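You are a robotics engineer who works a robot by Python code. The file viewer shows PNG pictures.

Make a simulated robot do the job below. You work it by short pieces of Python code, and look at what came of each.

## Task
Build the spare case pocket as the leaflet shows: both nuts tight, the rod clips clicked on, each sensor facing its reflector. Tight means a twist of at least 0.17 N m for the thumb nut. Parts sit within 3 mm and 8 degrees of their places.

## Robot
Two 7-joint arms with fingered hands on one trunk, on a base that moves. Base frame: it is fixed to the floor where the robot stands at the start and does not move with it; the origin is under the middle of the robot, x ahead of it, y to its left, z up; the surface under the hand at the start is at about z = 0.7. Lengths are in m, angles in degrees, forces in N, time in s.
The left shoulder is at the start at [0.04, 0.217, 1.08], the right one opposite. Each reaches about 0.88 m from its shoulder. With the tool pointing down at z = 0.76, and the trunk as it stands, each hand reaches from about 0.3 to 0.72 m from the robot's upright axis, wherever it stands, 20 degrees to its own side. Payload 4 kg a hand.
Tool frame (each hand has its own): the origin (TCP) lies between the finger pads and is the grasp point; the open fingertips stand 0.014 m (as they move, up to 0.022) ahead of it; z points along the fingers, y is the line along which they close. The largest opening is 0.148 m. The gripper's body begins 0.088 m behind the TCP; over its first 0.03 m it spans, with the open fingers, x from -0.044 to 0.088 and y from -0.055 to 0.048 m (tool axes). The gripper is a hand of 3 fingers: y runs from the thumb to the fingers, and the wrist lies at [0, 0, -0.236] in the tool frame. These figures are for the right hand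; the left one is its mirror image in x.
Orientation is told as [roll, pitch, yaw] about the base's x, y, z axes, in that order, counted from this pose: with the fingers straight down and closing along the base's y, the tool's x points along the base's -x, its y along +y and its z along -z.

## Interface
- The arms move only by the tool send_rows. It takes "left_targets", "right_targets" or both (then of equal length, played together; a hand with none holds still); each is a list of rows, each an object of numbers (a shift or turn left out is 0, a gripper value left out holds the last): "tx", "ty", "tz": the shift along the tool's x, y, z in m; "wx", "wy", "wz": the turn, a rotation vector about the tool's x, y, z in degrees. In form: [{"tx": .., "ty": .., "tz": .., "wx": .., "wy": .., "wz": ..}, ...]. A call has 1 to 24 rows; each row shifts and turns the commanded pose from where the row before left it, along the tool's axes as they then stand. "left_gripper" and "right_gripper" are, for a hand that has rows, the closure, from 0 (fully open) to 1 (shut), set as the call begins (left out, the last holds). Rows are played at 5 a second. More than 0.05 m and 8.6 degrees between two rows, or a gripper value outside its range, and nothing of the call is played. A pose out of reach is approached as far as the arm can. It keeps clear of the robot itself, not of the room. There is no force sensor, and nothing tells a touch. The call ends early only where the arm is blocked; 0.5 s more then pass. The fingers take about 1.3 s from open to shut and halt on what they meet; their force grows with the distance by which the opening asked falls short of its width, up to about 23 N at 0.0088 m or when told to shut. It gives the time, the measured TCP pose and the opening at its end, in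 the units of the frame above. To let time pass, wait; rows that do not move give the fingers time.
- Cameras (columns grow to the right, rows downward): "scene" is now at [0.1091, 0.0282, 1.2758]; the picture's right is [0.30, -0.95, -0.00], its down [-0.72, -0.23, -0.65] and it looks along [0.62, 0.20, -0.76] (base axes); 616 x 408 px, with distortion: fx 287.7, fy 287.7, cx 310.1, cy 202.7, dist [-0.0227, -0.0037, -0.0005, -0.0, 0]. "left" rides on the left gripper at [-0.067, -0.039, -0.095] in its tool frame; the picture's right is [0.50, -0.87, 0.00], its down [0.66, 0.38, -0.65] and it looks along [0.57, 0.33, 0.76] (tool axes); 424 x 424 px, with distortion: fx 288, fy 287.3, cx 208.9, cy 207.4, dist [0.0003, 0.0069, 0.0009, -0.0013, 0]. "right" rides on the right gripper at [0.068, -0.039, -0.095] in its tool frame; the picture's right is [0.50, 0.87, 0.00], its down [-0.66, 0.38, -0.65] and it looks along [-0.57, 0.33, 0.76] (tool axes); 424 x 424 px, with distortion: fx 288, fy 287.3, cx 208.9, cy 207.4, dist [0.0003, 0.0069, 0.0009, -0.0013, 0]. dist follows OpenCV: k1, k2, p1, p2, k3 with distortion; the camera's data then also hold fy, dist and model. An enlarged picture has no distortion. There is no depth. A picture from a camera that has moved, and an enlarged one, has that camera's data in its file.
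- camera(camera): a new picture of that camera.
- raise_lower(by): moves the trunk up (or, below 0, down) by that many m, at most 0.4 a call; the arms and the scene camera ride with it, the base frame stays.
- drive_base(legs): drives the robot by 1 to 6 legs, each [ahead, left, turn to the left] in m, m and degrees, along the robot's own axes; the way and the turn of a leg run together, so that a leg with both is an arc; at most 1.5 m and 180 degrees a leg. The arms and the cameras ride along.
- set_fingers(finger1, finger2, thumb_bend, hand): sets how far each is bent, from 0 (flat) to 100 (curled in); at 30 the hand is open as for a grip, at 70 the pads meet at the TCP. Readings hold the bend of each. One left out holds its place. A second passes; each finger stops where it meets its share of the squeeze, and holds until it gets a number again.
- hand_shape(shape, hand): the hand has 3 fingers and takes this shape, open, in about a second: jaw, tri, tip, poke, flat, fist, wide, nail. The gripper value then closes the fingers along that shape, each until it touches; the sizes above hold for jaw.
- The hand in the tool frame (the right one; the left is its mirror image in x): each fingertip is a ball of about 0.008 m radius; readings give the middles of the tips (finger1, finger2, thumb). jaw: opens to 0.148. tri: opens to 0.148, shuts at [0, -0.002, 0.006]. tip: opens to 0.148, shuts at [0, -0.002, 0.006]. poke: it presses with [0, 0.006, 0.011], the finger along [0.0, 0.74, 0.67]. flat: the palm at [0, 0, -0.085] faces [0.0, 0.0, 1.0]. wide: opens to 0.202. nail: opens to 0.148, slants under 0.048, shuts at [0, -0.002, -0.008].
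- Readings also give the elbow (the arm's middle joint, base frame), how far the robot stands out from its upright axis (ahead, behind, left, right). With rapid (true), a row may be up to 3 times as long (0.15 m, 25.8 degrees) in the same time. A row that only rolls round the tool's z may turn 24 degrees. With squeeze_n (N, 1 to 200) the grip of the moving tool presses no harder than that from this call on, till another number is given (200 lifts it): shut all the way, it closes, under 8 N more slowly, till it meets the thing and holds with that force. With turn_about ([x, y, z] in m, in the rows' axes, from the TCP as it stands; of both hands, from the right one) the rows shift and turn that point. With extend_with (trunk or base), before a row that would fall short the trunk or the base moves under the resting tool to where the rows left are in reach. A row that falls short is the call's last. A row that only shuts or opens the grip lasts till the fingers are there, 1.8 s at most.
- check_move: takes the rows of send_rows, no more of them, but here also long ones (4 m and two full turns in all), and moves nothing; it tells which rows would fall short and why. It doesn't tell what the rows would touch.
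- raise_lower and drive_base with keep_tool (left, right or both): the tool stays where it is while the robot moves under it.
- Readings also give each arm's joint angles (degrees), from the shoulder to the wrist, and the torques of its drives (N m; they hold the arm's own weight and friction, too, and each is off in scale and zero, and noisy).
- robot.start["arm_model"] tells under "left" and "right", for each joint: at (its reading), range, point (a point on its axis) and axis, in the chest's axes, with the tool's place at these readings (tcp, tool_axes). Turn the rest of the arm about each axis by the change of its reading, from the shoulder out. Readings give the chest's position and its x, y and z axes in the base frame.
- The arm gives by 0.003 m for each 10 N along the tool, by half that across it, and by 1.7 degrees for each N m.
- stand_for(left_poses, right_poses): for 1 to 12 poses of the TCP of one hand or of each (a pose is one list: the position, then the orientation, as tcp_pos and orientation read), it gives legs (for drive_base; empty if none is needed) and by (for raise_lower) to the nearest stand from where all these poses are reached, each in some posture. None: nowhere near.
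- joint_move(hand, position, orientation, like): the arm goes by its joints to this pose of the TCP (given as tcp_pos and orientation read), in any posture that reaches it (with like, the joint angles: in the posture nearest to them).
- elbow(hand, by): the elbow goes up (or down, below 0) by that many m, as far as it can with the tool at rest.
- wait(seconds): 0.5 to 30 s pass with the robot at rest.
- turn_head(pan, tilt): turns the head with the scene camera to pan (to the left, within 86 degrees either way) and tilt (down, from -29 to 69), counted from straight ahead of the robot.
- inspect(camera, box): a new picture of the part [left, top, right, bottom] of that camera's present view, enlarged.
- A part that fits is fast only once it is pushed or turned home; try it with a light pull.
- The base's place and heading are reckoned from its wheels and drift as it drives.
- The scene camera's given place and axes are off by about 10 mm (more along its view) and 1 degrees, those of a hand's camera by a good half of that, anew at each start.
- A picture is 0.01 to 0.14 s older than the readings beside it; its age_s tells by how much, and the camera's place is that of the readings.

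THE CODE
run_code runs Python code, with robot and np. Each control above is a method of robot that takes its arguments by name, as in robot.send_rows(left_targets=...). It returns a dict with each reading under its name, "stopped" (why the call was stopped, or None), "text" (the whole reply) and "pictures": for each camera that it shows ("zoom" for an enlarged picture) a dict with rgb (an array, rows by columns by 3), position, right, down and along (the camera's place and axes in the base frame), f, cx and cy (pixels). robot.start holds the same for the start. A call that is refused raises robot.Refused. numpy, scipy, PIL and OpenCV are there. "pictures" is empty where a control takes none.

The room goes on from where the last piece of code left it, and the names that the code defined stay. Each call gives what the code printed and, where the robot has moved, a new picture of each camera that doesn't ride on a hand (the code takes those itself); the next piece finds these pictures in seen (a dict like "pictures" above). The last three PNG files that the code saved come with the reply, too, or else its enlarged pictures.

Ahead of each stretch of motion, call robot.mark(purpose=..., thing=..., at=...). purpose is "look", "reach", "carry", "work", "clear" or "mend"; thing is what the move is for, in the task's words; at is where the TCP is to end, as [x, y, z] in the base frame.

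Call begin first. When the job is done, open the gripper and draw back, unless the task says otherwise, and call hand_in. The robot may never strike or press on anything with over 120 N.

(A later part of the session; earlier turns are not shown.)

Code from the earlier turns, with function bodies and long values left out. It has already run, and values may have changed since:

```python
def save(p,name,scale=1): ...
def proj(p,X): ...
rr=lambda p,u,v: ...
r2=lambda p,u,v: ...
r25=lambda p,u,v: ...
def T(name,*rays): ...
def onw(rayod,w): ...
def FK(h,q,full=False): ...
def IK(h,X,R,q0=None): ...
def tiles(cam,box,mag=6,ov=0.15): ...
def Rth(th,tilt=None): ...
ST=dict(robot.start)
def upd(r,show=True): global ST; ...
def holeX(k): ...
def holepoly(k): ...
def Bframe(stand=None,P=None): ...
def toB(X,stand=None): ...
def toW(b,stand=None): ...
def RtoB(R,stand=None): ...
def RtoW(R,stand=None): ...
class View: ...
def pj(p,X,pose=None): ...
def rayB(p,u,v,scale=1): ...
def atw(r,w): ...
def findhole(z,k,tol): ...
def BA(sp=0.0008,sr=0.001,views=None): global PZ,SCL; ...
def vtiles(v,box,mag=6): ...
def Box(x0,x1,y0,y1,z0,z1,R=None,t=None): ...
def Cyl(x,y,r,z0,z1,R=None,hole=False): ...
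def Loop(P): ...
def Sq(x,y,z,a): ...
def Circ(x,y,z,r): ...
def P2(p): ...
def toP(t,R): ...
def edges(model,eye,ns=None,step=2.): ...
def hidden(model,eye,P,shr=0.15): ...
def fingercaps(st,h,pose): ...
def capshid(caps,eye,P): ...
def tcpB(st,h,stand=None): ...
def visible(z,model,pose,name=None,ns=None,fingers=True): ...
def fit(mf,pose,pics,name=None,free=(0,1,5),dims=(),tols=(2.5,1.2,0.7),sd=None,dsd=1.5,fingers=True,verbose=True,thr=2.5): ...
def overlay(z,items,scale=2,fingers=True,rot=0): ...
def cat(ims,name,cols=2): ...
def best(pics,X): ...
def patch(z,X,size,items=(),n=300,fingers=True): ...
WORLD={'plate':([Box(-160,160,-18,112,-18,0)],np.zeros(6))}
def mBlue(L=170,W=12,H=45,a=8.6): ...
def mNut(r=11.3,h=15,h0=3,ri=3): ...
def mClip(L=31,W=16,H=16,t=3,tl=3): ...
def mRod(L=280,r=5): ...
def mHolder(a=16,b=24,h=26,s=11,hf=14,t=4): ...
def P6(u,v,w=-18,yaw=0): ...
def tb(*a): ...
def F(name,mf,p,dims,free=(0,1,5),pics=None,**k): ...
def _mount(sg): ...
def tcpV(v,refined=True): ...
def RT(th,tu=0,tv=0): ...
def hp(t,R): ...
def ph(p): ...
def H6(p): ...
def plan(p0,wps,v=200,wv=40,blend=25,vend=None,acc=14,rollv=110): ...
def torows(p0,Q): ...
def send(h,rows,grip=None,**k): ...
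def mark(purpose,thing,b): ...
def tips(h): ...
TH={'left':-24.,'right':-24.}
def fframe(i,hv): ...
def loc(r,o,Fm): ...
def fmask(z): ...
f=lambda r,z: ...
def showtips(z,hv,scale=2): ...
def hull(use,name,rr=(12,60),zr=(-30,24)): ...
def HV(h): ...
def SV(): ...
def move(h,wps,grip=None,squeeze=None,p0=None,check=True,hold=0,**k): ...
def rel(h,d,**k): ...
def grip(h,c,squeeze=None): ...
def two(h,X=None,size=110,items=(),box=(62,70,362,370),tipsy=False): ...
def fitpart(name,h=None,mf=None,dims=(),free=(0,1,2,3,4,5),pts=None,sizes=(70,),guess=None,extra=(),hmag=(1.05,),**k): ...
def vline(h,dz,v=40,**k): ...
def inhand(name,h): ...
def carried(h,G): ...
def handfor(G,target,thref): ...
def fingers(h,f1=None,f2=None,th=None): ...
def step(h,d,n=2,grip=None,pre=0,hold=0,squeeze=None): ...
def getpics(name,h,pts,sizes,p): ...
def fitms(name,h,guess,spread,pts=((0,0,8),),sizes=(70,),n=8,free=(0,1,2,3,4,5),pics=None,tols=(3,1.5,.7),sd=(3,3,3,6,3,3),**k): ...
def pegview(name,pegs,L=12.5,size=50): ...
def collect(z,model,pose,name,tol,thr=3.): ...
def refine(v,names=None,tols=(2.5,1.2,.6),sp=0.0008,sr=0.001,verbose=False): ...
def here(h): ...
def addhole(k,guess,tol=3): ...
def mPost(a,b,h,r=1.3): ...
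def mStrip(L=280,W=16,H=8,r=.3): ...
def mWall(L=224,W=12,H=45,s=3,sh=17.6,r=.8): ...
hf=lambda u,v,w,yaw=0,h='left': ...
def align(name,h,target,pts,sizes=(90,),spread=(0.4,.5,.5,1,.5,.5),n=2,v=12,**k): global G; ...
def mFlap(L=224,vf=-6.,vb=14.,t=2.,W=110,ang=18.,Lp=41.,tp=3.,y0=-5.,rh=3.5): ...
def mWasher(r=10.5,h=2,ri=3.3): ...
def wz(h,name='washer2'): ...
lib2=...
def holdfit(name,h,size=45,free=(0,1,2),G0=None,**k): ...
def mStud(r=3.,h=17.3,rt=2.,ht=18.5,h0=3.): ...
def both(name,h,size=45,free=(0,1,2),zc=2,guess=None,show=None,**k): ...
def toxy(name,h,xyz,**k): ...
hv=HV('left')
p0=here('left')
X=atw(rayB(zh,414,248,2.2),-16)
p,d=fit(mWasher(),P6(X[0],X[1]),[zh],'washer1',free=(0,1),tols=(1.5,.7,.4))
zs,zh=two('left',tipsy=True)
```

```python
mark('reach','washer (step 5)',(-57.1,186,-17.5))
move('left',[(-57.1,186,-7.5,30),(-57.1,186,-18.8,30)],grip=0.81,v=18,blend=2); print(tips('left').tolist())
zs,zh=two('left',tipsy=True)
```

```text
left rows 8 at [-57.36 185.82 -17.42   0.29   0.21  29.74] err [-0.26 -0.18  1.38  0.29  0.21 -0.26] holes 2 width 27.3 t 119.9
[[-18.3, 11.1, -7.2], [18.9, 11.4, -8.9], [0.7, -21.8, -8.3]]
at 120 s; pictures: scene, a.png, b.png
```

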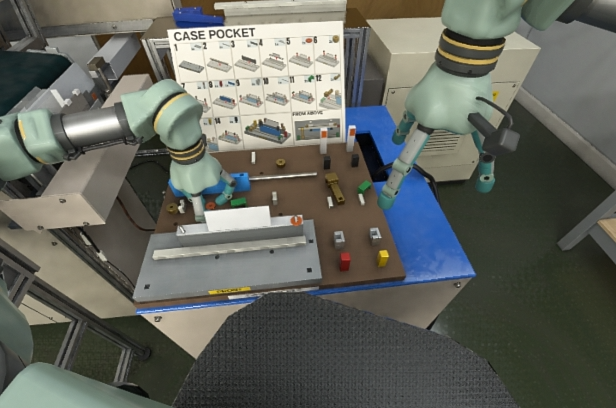

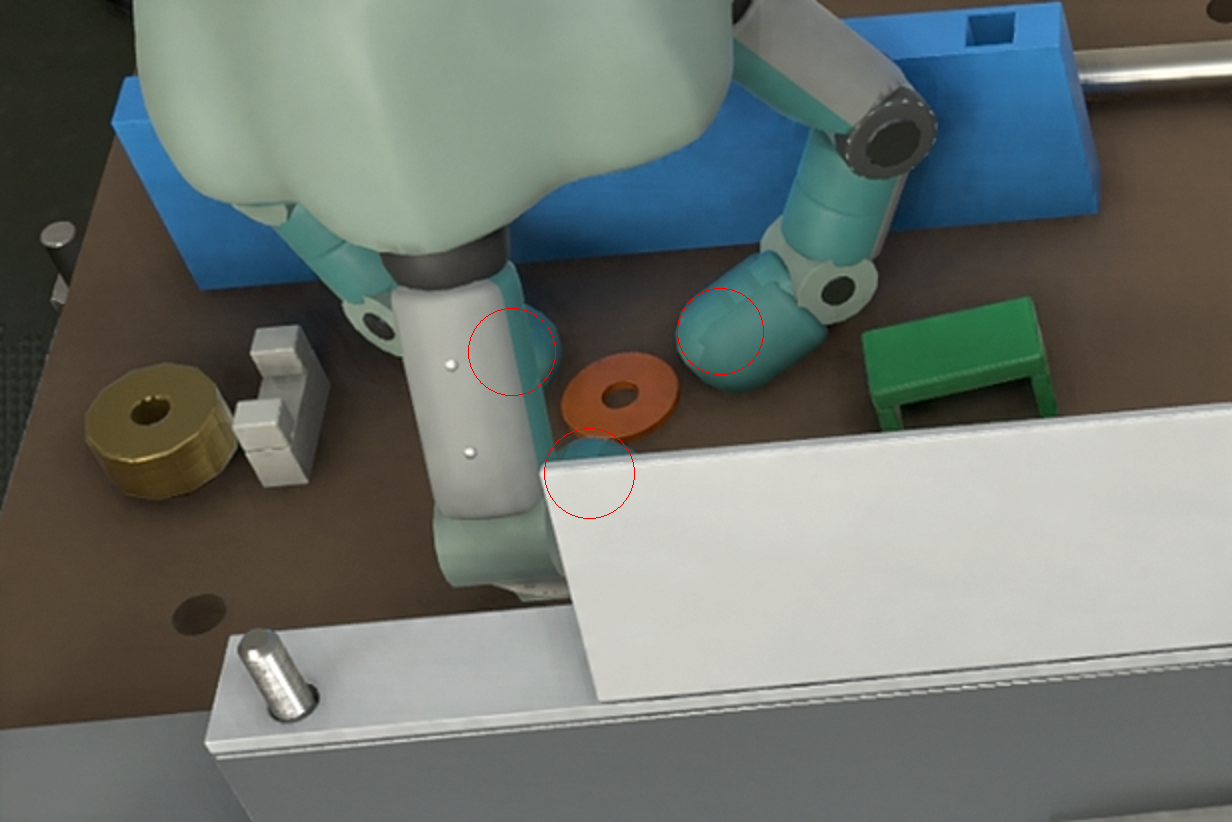

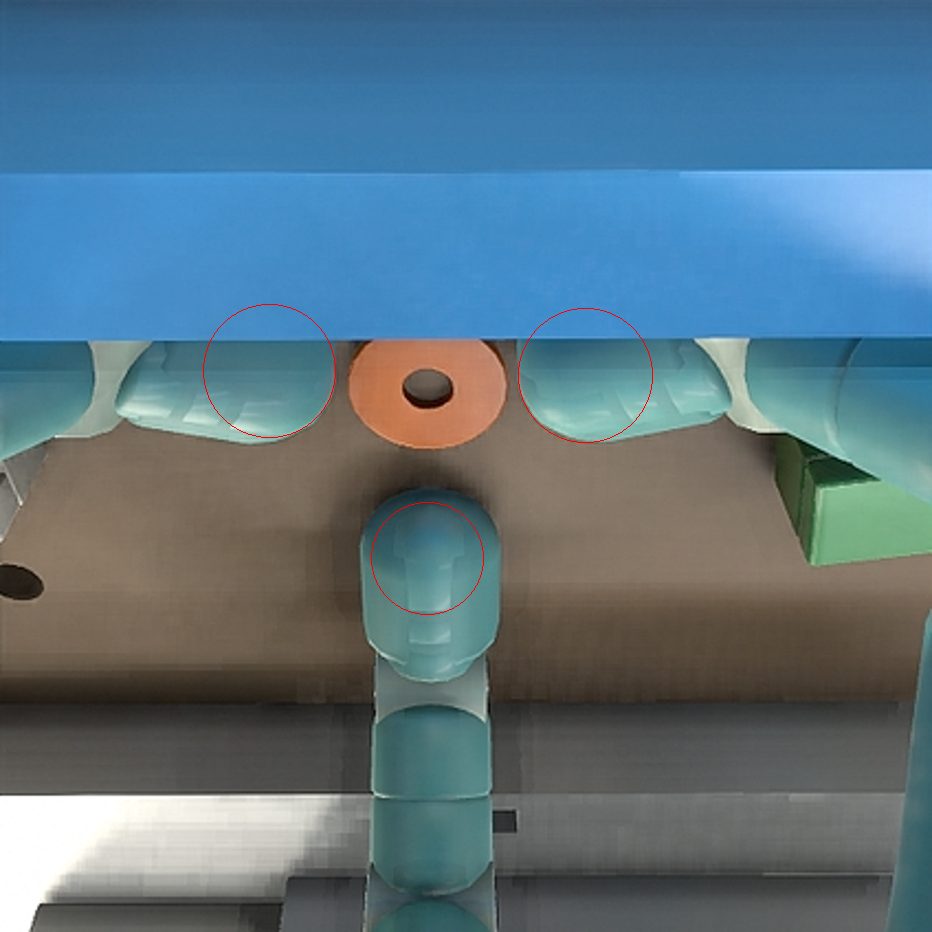

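```python
step('left',(0,0,0.4),n=1,grip=1.0,squeeze=5,hold=5); print(tips('left').tolist()); w0=here('left')[2]
mark('carry','washer onto the left stud (step 5)',(-75.2,74.8,62))
step('left',(0,-2,40),n=5); print(tips('left').tolist())
zs,zh=two('left',tipsy=True,box=(112,110,312,310),size=70)
```

```text
left step [0.  0.  0.4 0.  0.  0. ] at [-57.4  186.22 -17.5    0.29   0.21  29.73] moved [-0.05  0.39 -0.08  0.01 -0.   -0.  ] width 15.6 t 121.3
[[-13.2, 8.4, -8.0], [14.0, 8.4, -8.5], [0.9, -15.5, -8.6]]
left step [ 0. -2. 40.  0.  0.  0.] at [-57.48 183.25  21.34   0.32   0.09  29.64] moved [-0.08 -2.97 38.84  0.03 -0.12 -0.1 ] width 15.4 t 122.7
[[-13.2, 8.4, -8.0], [14.4, 8.200000000000001, -8.0], [-0.6, -14.4, -8.200000000000001]]
at 123 s; pictures: scene, a.png, b.png
```

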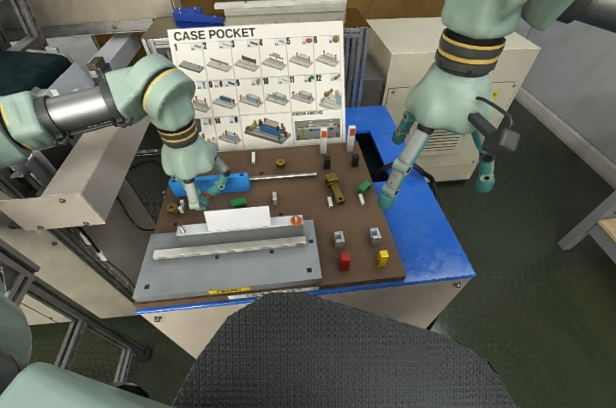

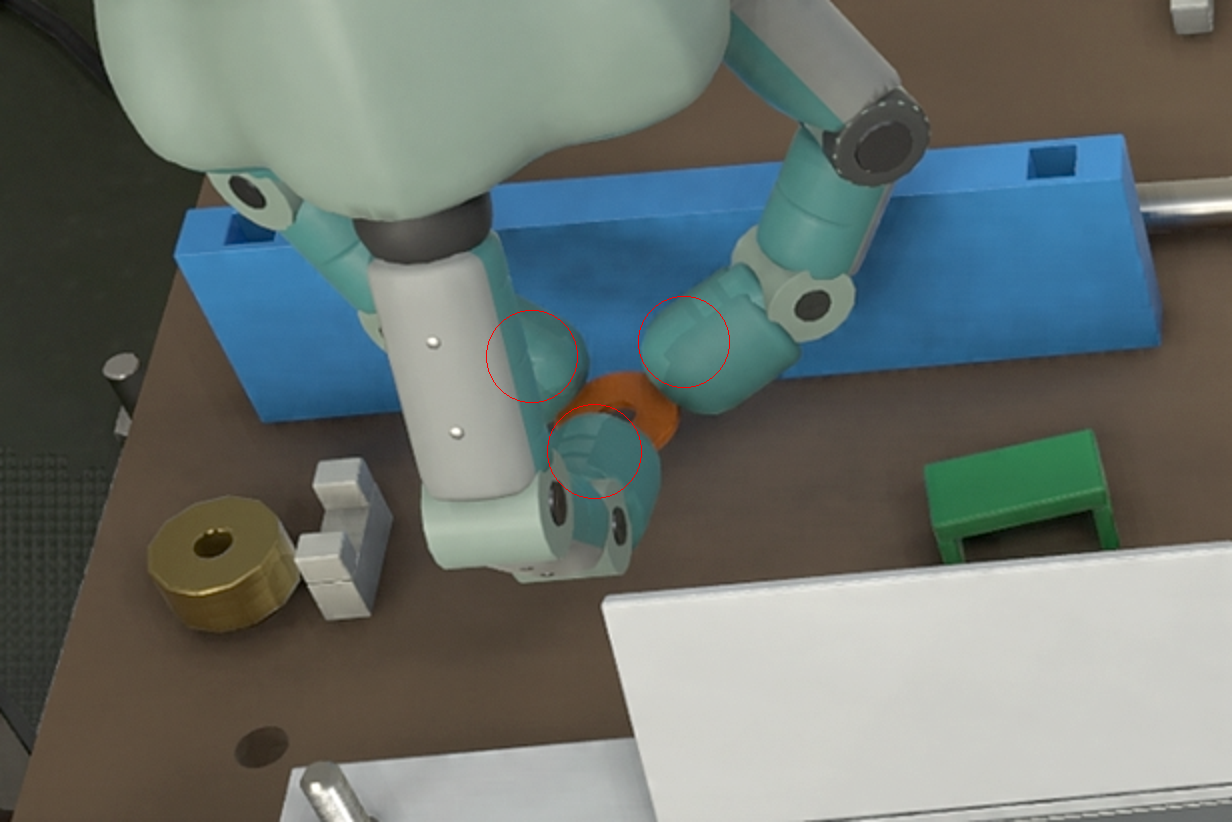

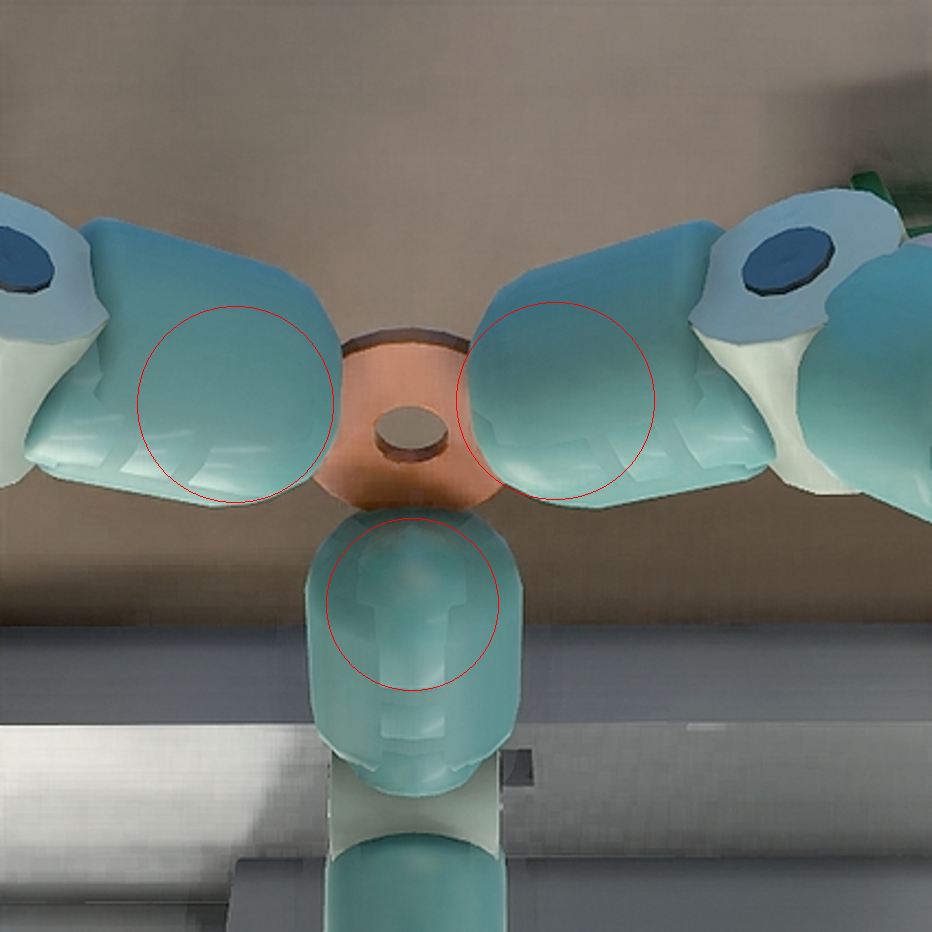

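```python
t,R=ph(here('left')); G=(R.T@np.array([0.3,0.5,-0.9]),R.T@np.eye(3))
q,z=holdfit('washer1','left',sd=[2,2,.2,2,2,1]); G=inhand('washer1','left'); print('in hand',G[0])
WORLD['stud1']=(WORLD['stud2'][0],P6(-75.2,74.8,45))
z=SV().span([-75.2,74.8,58],50); p,_=fit(WORLD['stud1'][0],WORLD['stud1'][1],[z],'stud1',free=(0,1),tols=(1,.6,.35))
off=RT(88)@G[0]
move('left',[(-62,175,95,45),(-75.2-off[0],74.8-off[1],97,88),(-75.2-off[0],74.8-off[1],75,88)],v=150,acc=10,blend=(30,12))
pics=[SV().span([-75.2,74.8,58],50),HV('left').span([-75.2,74.8,60],45)]; WORLD['washer1']=(mWasher(),carried('left',G))
p,_=fit(WORLD['stud1'][0],p,pics,'stud1',free=(0,1),tols=(1,.6,.35)); WORLD['stud1']=(WORLD['stud1'][0],p)
both('washer1','left',guess=carried('left',G),free=(0,1,2,3,4),sd=[1,1,1,1,1,1],show=['stud1']); G=inhand('washer1','left'); print(G[0])
```

```text
washer1 pose [-57.35 182.57  20.41  -0.    -0.     0.  ]  sd [0.08 0.17 0.2 ] n 21 med 0.20
in hand [0.6622 0.2188 0.9287]
stud1 pose [-75.24  74.81  45.     0.     0.     0.  ]  sd [0.06 0.08] n 66 med 0.13
left rows 12 at [-75.78  75.14  74.95  -0.34   0.07  88.08] err [ 0.08  0.1  -0.05 -0.34  0.07  0.08] holes 4 width 15.4 t 125.5
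stud1 pose [-75.27  74.6   45.     0.     0.     0.  ]  sd [0.05 0.04] n 77 med 0.07
washer1 pose [-74.59  75.15  73.97  -0.95  -1.53  58.44]  sd [0.07 0.08 0.08 0.6  0.66] n 46 med 0.09
[ 1.1929 -0.0563  0.9792]
at 126 s; pictures: scene, a.png
```

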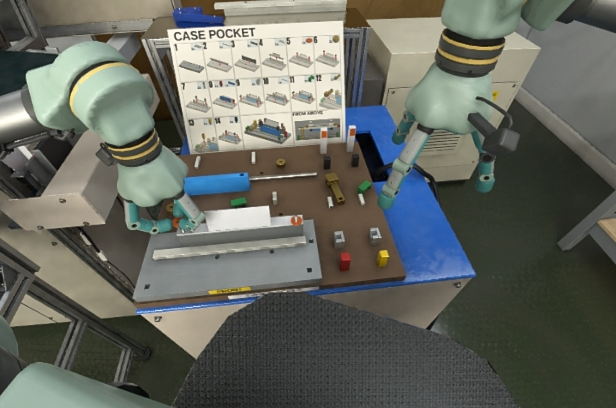

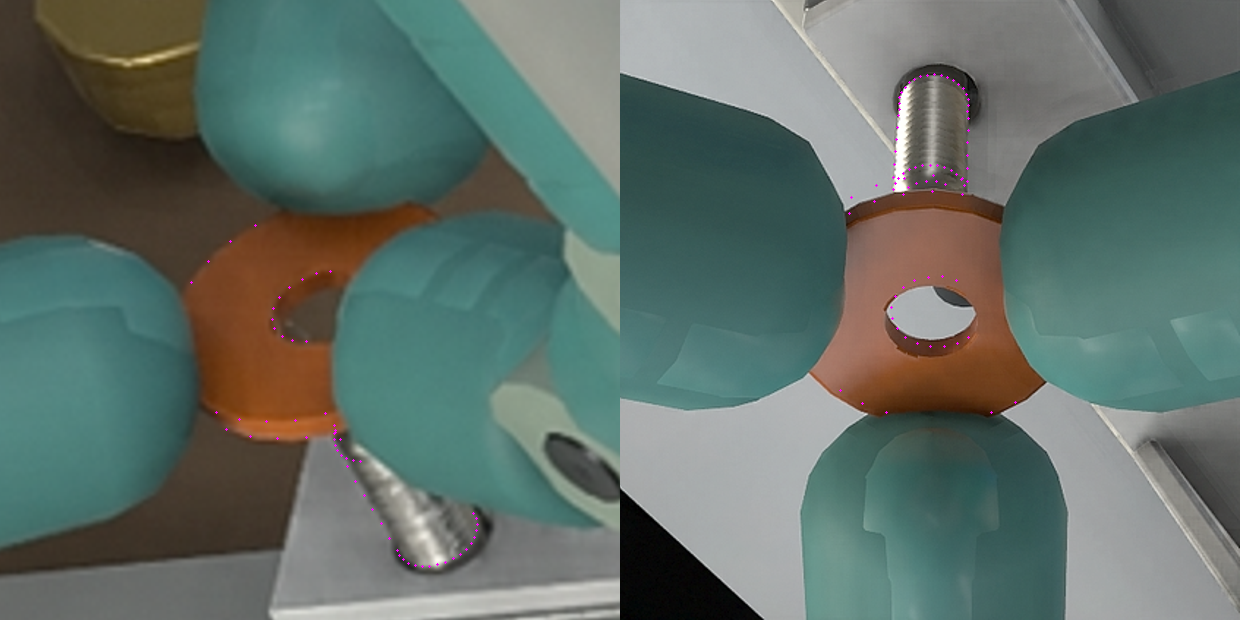

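```python
lib2=lib2.replace("b=np.where(q>0,np.minimum((-B+s)/A,np.maximum(t1,t2)),-1)\n","b=np.where(q>0,np.minimum((-B+s)/A,np.maximum(t1,t2)),-1)\n            if g.get('ri'):\n                ins=lambda tt: np.linalg.norm(e[:2]+D[:,:2]*np.minimum(tt,1)[:,None],axis=1)<g['ri']+shr*1.5\n                b=np.where(ins(t1)&ins(t2),-1,b)\n")
exec(lib2)
def mWasher(r=10.5,h=2,ri=3.3): c=Cyl(0,0,r,0,h); c['ri']=ri; return [c,Circ(0,0,h,ri),Circ(0,0,0,ri)]
WORLD['washer1']=(mWasher(),WORLD['washer1'][1]); WORLD['washer2']=(mWasher(),WORLD['washer2'][1])
def bothms(name,h,guess,spread,size=45,zc=2,n=8,show=None,free=(0,1,2,3,4),tols=(1.2,.6,.35),sd=(1,1,1,2,2,2)):
    t,R=P2(guess); X=t+R[:,2]*zc; pics=[SV().span(X,size),HV(h).span(X,size)]
    p,_=fitms(name,h,guess,np.array(spread,float),pics=pics,n=n,free=free,tols=tols,sd=sd)
    cat([patch(z,X,size,[(k,*WORLD[k]) for k in [name]+list(show or [])],620) for z in pics],'a.png'); return p
bothms('washer1','left',WORLD['washer1'][1],(1,1,1.2,1,1,0),n=12,show=['stud1']); G=inhand('washer1','left'); print(G[0])
```

```text
scores [336, 334, 333, 333, 328, 269, 248, 246, 242, 242, 232, 183]
washer1 pose [-74.35  74.56  74.49  -1.55   1.5   58.44]  sd [0.05 0.05 0.05 0.56 0.52] n 69 med 0.09
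[1.4505 0.5378 0.465 ]
at 126 s; pictures: a.png
```

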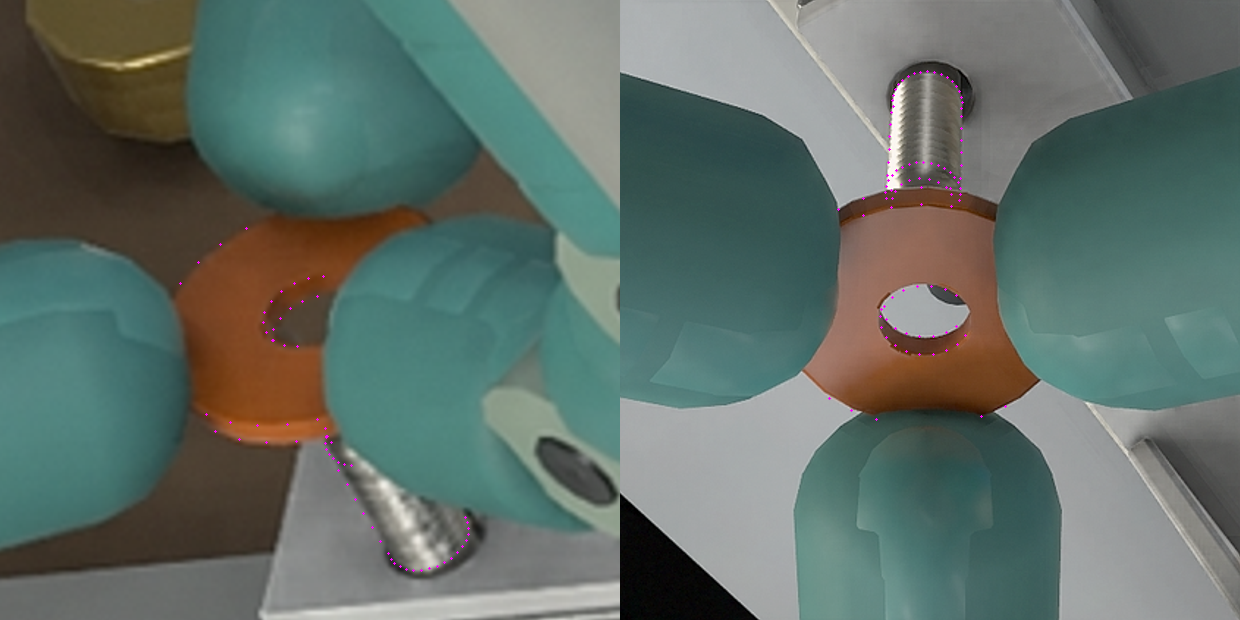

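```python
toxy('washer1','left',(-75.27,74.6,64.6))
p=bothms('washer1','left',carried('left',G),(.4,.4,.4,0,0,0),n=3,show=['stud1']); G=inhand('washer1','left')
```

```text
left rows 4 at [-77.65  75.14  64.95  -0.31   0.04  88.04] err [-0.95 -0.05 -0.12  0.04 -0.03 -0.04] holes 4 width 15.4 t 126.8
scores [376, 376, 376]
washer1 pose [-76.24  74.53  64.52  -1.61   1.8   58.4 ]  sd [0.05 0.04 0.05 0.53 0.51] n 73 med 0.06
at 127 s; pictures: scene, a.png
```

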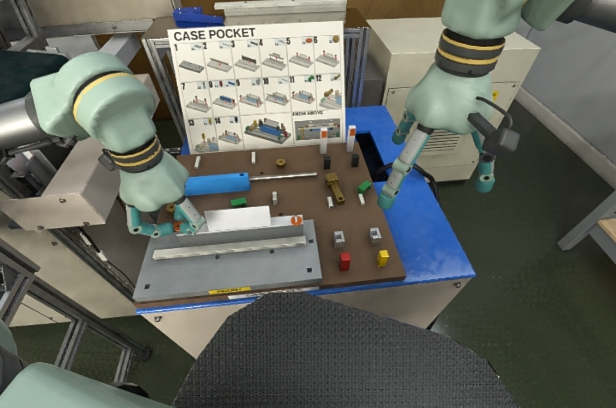

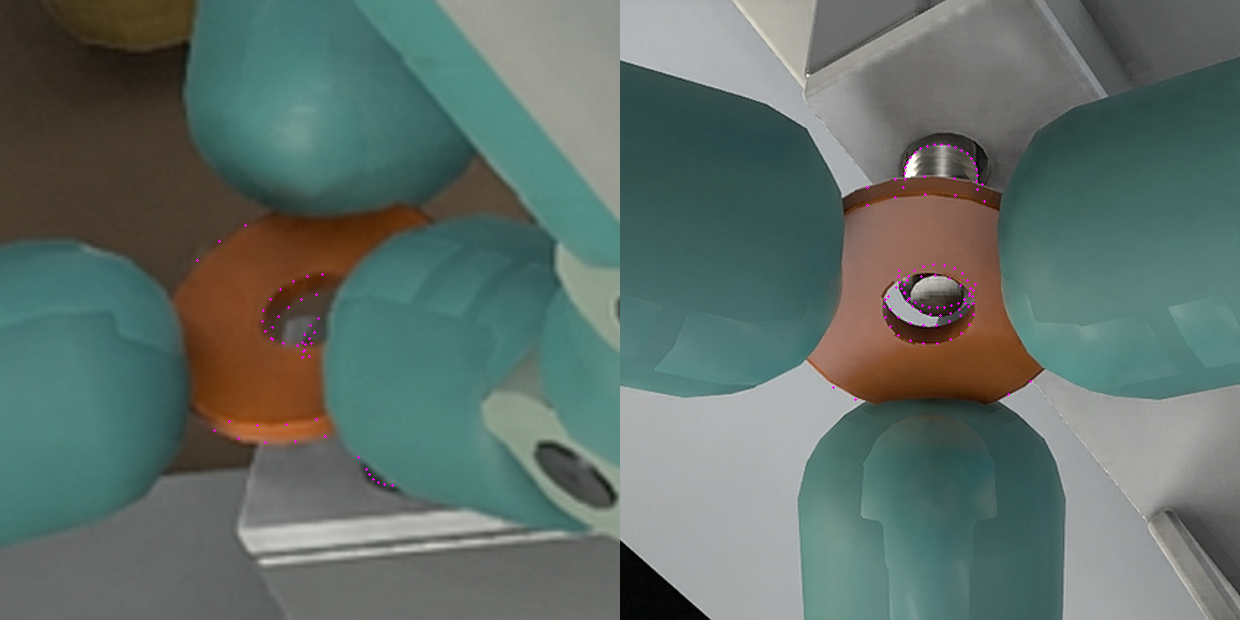

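```python
import inspect as _i
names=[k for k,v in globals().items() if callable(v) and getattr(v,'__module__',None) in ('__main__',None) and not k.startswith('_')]
print(names)
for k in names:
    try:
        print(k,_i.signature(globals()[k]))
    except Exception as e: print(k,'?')
print(here('left'))
print(G)
```

```text
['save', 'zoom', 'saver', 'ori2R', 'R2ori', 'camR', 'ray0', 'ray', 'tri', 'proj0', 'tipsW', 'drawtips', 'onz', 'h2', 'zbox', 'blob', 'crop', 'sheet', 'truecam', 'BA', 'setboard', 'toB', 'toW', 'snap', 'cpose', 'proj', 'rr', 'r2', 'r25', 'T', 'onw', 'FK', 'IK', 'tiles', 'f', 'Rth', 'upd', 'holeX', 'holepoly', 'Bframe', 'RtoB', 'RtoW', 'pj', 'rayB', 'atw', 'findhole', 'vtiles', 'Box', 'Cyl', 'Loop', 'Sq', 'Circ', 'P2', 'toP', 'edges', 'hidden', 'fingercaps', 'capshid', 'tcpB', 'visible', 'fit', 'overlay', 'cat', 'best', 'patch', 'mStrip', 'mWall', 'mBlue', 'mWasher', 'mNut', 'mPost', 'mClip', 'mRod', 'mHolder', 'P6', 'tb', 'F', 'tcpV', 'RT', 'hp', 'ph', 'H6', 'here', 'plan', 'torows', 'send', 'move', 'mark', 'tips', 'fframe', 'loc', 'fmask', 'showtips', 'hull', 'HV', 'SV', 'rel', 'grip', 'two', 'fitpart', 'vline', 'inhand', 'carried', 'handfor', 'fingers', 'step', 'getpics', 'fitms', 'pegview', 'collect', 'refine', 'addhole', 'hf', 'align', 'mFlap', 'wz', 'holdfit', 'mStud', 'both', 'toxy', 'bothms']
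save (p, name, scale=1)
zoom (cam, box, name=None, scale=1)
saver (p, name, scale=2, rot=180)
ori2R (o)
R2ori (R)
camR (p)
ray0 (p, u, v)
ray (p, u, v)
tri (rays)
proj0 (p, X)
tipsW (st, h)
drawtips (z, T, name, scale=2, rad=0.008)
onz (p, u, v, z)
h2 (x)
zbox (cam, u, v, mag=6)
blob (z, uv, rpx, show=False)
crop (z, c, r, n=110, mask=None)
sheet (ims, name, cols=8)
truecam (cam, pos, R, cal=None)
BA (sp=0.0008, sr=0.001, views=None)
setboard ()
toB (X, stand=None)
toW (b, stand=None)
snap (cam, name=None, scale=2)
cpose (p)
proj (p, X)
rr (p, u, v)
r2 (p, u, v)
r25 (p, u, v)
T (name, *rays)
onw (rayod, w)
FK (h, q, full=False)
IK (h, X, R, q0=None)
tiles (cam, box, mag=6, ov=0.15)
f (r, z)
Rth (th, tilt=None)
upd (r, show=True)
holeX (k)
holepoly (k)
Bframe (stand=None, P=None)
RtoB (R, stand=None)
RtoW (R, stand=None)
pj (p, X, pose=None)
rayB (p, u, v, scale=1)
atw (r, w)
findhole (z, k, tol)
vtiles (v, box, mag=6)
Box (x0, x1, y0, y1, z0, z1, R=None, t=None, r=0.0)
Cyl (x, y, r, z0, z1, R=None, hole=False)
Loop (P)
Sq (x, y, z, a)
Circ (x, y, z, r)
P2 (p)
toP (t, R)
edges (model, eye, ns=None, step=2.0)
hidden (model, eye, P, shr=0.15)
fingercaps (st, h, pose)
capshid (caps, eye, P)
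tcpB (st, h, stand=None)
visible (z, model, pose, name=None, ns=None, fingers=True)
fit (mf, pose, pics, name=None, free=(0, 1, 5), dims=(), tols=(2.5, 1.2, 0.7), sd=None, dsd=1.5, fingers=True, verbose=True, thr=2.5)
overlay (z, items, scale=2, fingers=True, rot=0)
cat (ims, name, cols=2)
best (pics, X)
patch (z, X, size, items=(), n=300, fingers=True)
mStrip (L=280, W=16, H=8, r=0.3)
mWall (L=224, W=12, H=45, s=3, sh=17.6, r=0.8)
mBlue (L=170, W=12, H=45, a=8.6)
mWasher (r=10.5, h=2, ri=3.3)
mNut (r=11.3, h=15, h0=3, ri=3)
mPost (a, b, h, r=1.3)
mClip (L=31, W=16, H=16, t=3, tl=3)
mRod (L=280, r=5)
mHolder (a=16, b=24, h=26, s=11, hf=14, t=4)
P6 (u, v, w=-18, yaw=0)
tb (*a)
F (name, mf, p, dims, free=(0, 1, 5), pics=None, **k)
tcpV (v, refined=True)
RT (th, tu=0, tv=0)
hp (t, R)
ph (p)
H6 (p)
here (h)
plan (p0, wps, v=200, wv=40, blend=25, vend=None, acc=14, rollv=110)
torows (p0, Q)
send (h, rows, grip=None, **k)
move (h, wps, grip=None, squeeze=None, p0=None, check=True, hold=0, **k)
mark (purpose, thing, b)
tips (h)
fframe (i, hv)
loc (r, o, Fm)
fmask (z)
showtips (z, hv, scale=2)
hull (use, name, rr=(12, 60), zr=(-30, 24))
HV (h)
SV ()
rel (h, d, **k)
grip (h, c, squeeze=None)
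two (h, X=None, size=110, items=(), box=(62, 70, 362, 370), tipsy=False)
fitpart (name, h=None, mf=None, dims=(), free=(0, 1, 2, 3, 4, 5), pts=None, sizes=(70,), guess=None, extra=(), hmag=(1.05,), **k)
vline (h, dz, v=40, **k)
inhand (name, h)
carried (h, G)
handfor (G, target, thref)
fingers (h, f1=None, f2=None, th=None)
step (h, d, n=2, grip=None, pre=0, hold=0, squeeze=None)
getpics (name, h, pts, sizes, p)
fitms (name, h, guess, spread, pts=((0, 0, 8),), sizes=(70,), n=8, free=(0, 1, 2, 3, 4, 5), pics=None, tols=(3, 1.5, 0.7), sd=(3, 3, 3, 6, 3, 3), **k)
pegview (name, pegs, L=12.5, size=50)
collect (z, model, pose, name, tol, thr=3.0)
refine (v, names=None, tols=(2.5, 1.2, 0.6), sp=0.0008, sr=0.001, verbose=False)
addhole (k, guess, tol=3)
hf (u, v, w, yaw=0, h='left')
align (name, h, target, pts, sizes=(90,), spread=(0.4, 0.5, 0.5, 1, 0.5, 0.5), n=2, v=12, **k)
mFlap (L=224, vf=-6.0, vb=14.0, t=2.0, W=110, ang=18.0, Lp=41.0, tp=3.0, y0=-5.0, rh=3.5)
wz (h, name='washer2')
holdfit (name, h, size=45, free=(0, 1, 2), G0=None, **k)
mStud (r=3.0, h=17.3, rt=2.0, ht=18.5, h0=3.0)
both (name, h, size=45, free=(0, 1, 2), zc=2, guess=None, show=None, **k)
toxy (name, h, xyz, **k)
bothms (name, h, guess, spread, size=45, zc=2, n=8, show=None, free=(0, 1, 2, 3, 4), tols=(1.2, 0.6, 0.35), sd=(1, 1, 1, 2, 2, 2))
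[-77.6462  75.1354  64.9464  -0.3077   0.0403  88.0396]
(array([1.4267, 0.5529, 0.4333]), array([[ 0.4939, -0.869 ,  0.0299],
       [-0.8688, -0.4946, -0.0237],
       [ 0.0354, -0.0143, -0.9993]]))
at 127 s; pictures: none, as the robot has not moved
```

```python
mark('carry','left washer',(-76.7,75.2,50))
p=here('left')
Q=np.array([p+[.6,.05,-.2,0,0,0],p+[.95,.07,-.6,0,0,0],p+[.95,.07,-2.0,0,0,0],p+[.95,.07,-4,0,0,0]])
send('left',torows(p,Q)); print(here('left'))
q=bothms('washer1','left',carried('left',G),[.4,.4,.5,1,1,0],show=['stud1'] if 'stud1' in WORLD else [],n=4); print(q, carried('left',G), list(WORLD))
```

```text
[-76.343   75.5311  61.3461  -0.2743   0.0463  88.0765]
scores [327, 309, 306, 305]
washer1 pose [-74.81  74.98  60.65  -0.75   1.79  58.44]  sd [0.06 0.05 0.06 0.57 0.53] n 67 med 0.12
[-74.8146  74.979   60.6545  -0.7523   1.7904  58.4392] [-74.936   74.9286  60.9145  -1.5756   1.8045  58.4392] ['plate', 'blue', 'wall', 'washer2', 'nut1', 'nut2', 'red', 'yellow', 'refl1', 'refl2', 'sens1', 'sens2', 'holder1', 'holder2', 'clip1', 'clip2', 'rod', 'strip', 'flap', 'washer1', 'stud2', 'stud1']
at 128 s; pictures: scene, a.png
```

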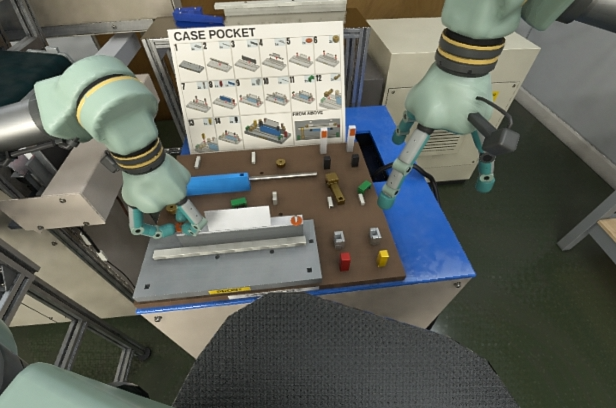

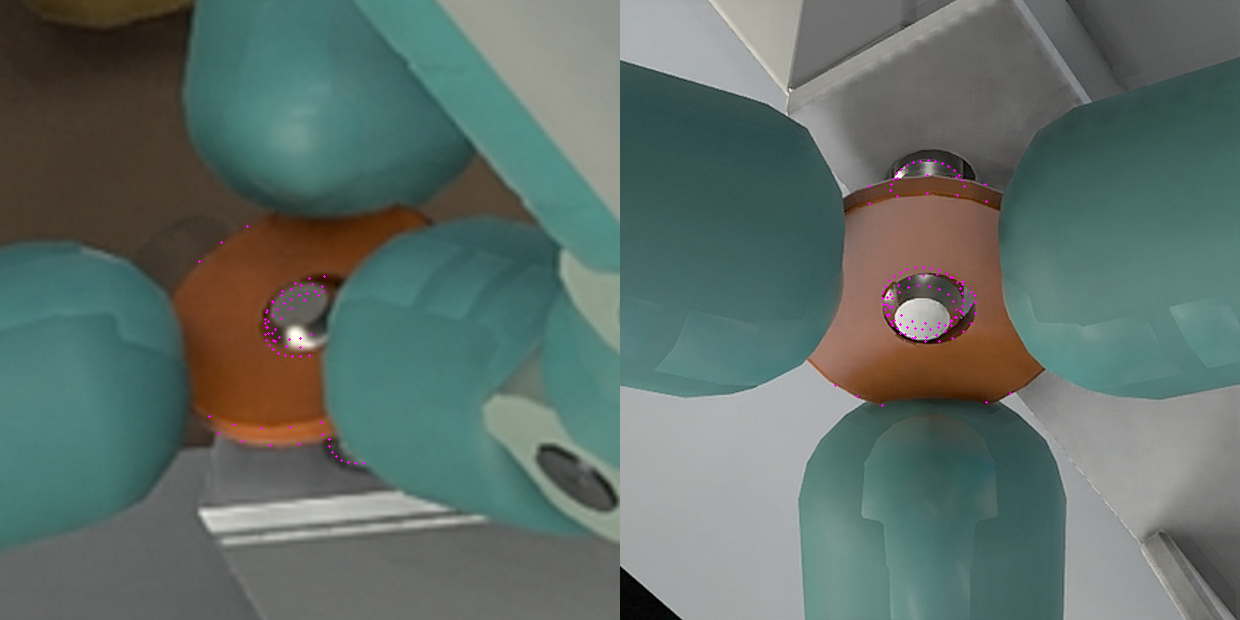

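```python
step('left',(-.3,-.3,-11.2),n=4)
q=bothms('washer1','left',carried('left',G),[.4,.4,.5,1,1,0],show=['stud1'],n=4); print(q, carried('left',G))
```

```text
left step [ -0.3  -0.3 -11.2   0.    0.    0. ] at [-76.53  75.03  50.27  -0.29   0.03  88.08] moved [ -0.18  -0.5  -11.08  -0.02  -0.02  -0.  ] width 15.4 t 129.2
scores [231, 230, 230, 230]
washer1 pose [-75.25  74.56  49.84  -0.52   1.64  58.44]  sd [0.07 0.06 0.1  0.65 0.59] n 49 med 0.09
[-75.2496  74.5572  49.835   -0.516    1.638   58.4386] [-75.1208  74.4267  49.8376  -1.5947   1.7856  58.4386]
at 129 s; pictures: scene, a.png
```

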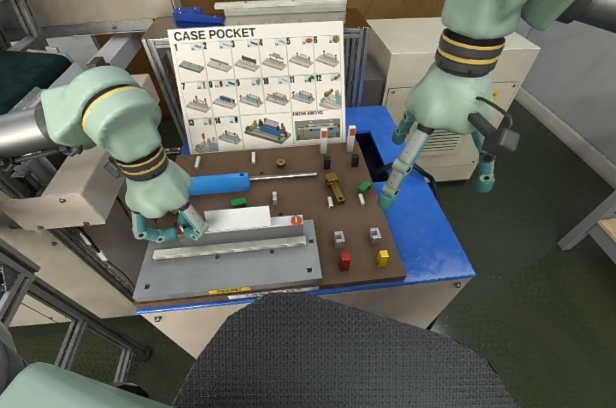

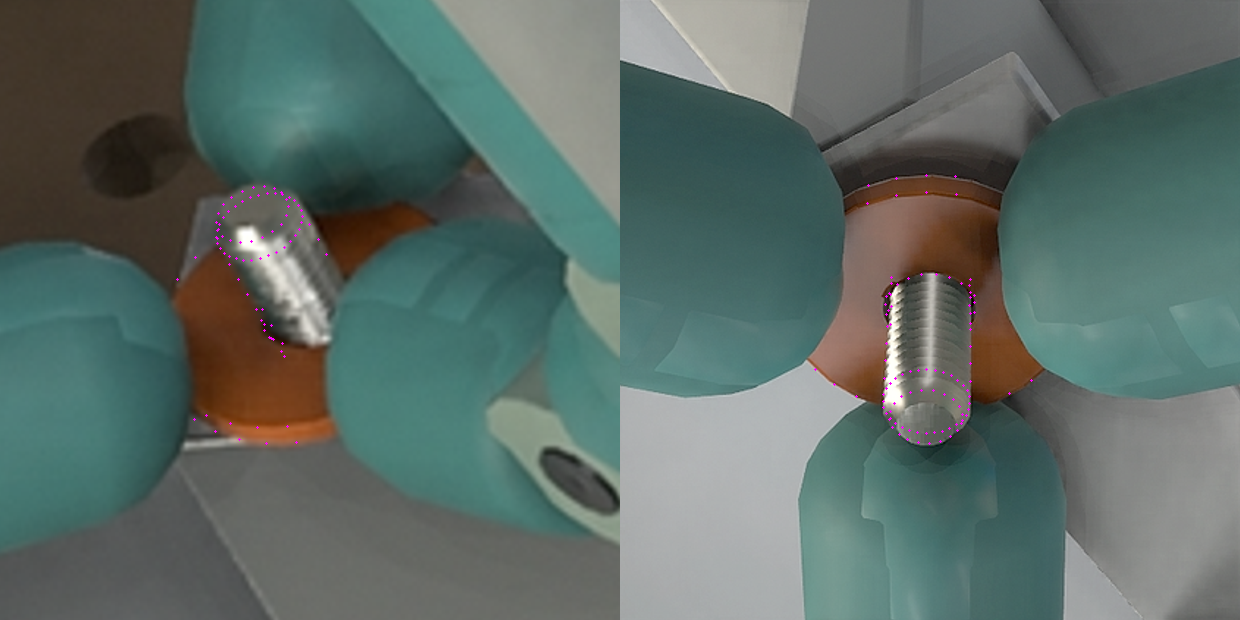

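```python
mark('clear','left washer',(-120,165,90))
p=here('left')
Q=plan(p,[p+[0,0,30,0,0,0],[-120,165,90,0,0,60]],v=130,blend=20)
send('left',[{}]*3+torows(p,Q),0.81); TH['left']=60
print(here('left'))
mark('reach','first thumb nut',(-135,182,-1))
upd(robot.hand_shape(shape='jaw',hand='left'))
print(here('left'),tips('left'),ST['left_joints'] if 'left_joints' in ST else list(ST))
WORLD['washer1']=(WORLD['washer1'][0],np.array([-75.27,74.6,48.2,0,0,0]))
sv=SV(); hv=HV('left')
X=np.array([-75.27,74.6,55]); X2=np.array([-135.1,181.8,-10])
cat([patch(sv.span(X,60),X,60,[(k,*WORLD[k]) for k in ['washer1','stud1']],600),patch(hv.span(X2,70),X2,70,[('nut1',*WORLD['nut1'])],600)],'a.png')
```

```text
[-119.6775  165.2135   90.3035    0.0827    0.0011   60.0348]
[-119.4289  164.946    89.9231    0.1515    0.0296   60.0094] [[-69.4  40.    7.7]
 [ 69.7  39.6   6.1]
 [  0.4 -81.1   5.3]] ['stopped', 'text', 'time', 'left_tcp_pos', 'left_orientation', 'left_width', 'left_shape', 'left_bend', 'left_fingertips', 'left_joint angles', 'left_joint torques', 'left_elbow', 'right_tcp_pos', 'right_orientation', 'right_width', 'right_shape', 'right_bend', 'right_fingertips', 'right_joint angles', 'right_joint torques', 'right_elbow', 'trunk travel left (down, up)', 'robot x, y, heading', 'stands out', 'chest position', 'chest axes', 'head pan, tilt', 'pictures', 'arm_model', "left joints allow a turn about the tool's z of"]
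at 133 s; pictures: scene, a.png
```

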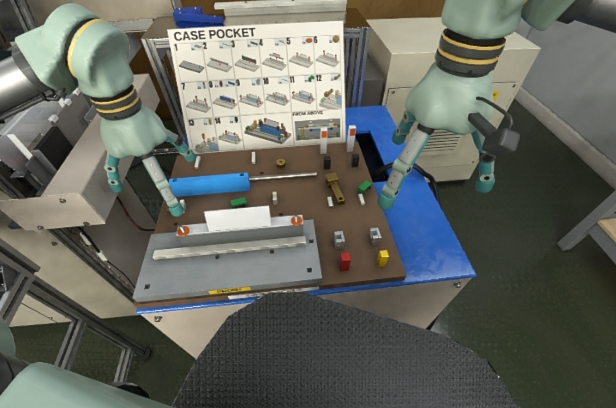

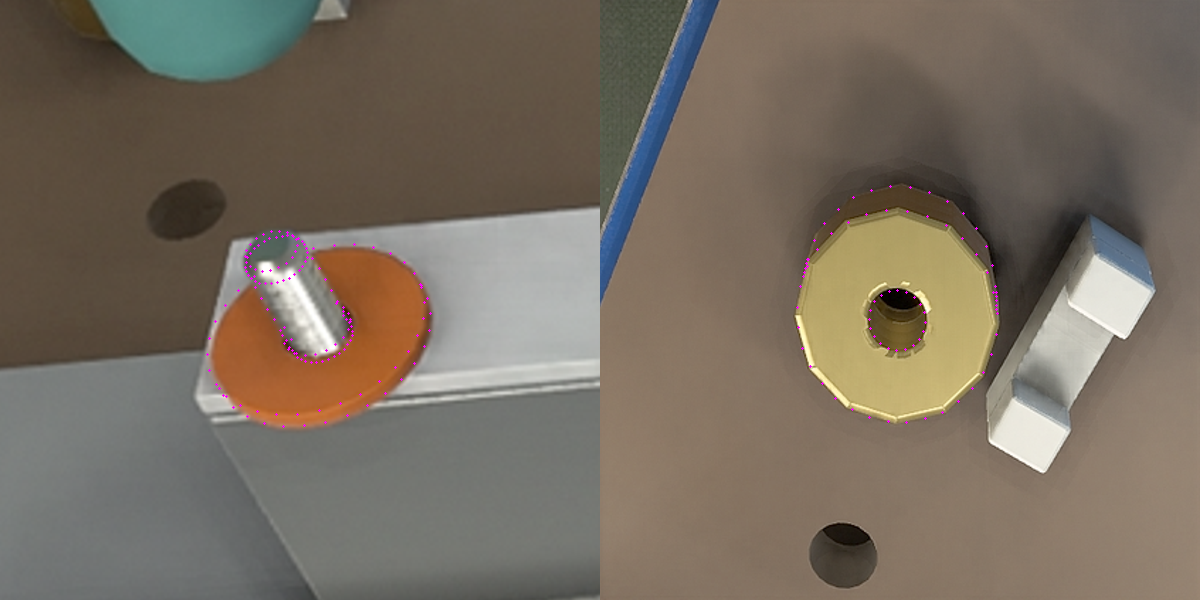

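```python
print(ST['left_joint angles'], ST["left joints allow a turn about the tool's z of"])
X=np.array([-122,181.8,-8]); za=sv.span(X,55); zb=hv.span(X,55)
cat([patch(za,X,55,[],700),patch(zb,X,55,[],700)],'a.png')
print(za['rgb'].shape, zb['rgb'].shape)
save(zb,'b.png',2); save(za,'c.png',2)
```

```text
[88.7, 76.1, -76.7, 116.2, -129.6, 125.9, -9.4] [170.0, -210.0]
(411, 616, 3) (424, 424, 3)
at 133 s; pictures: a.png, b.png, c.png
```

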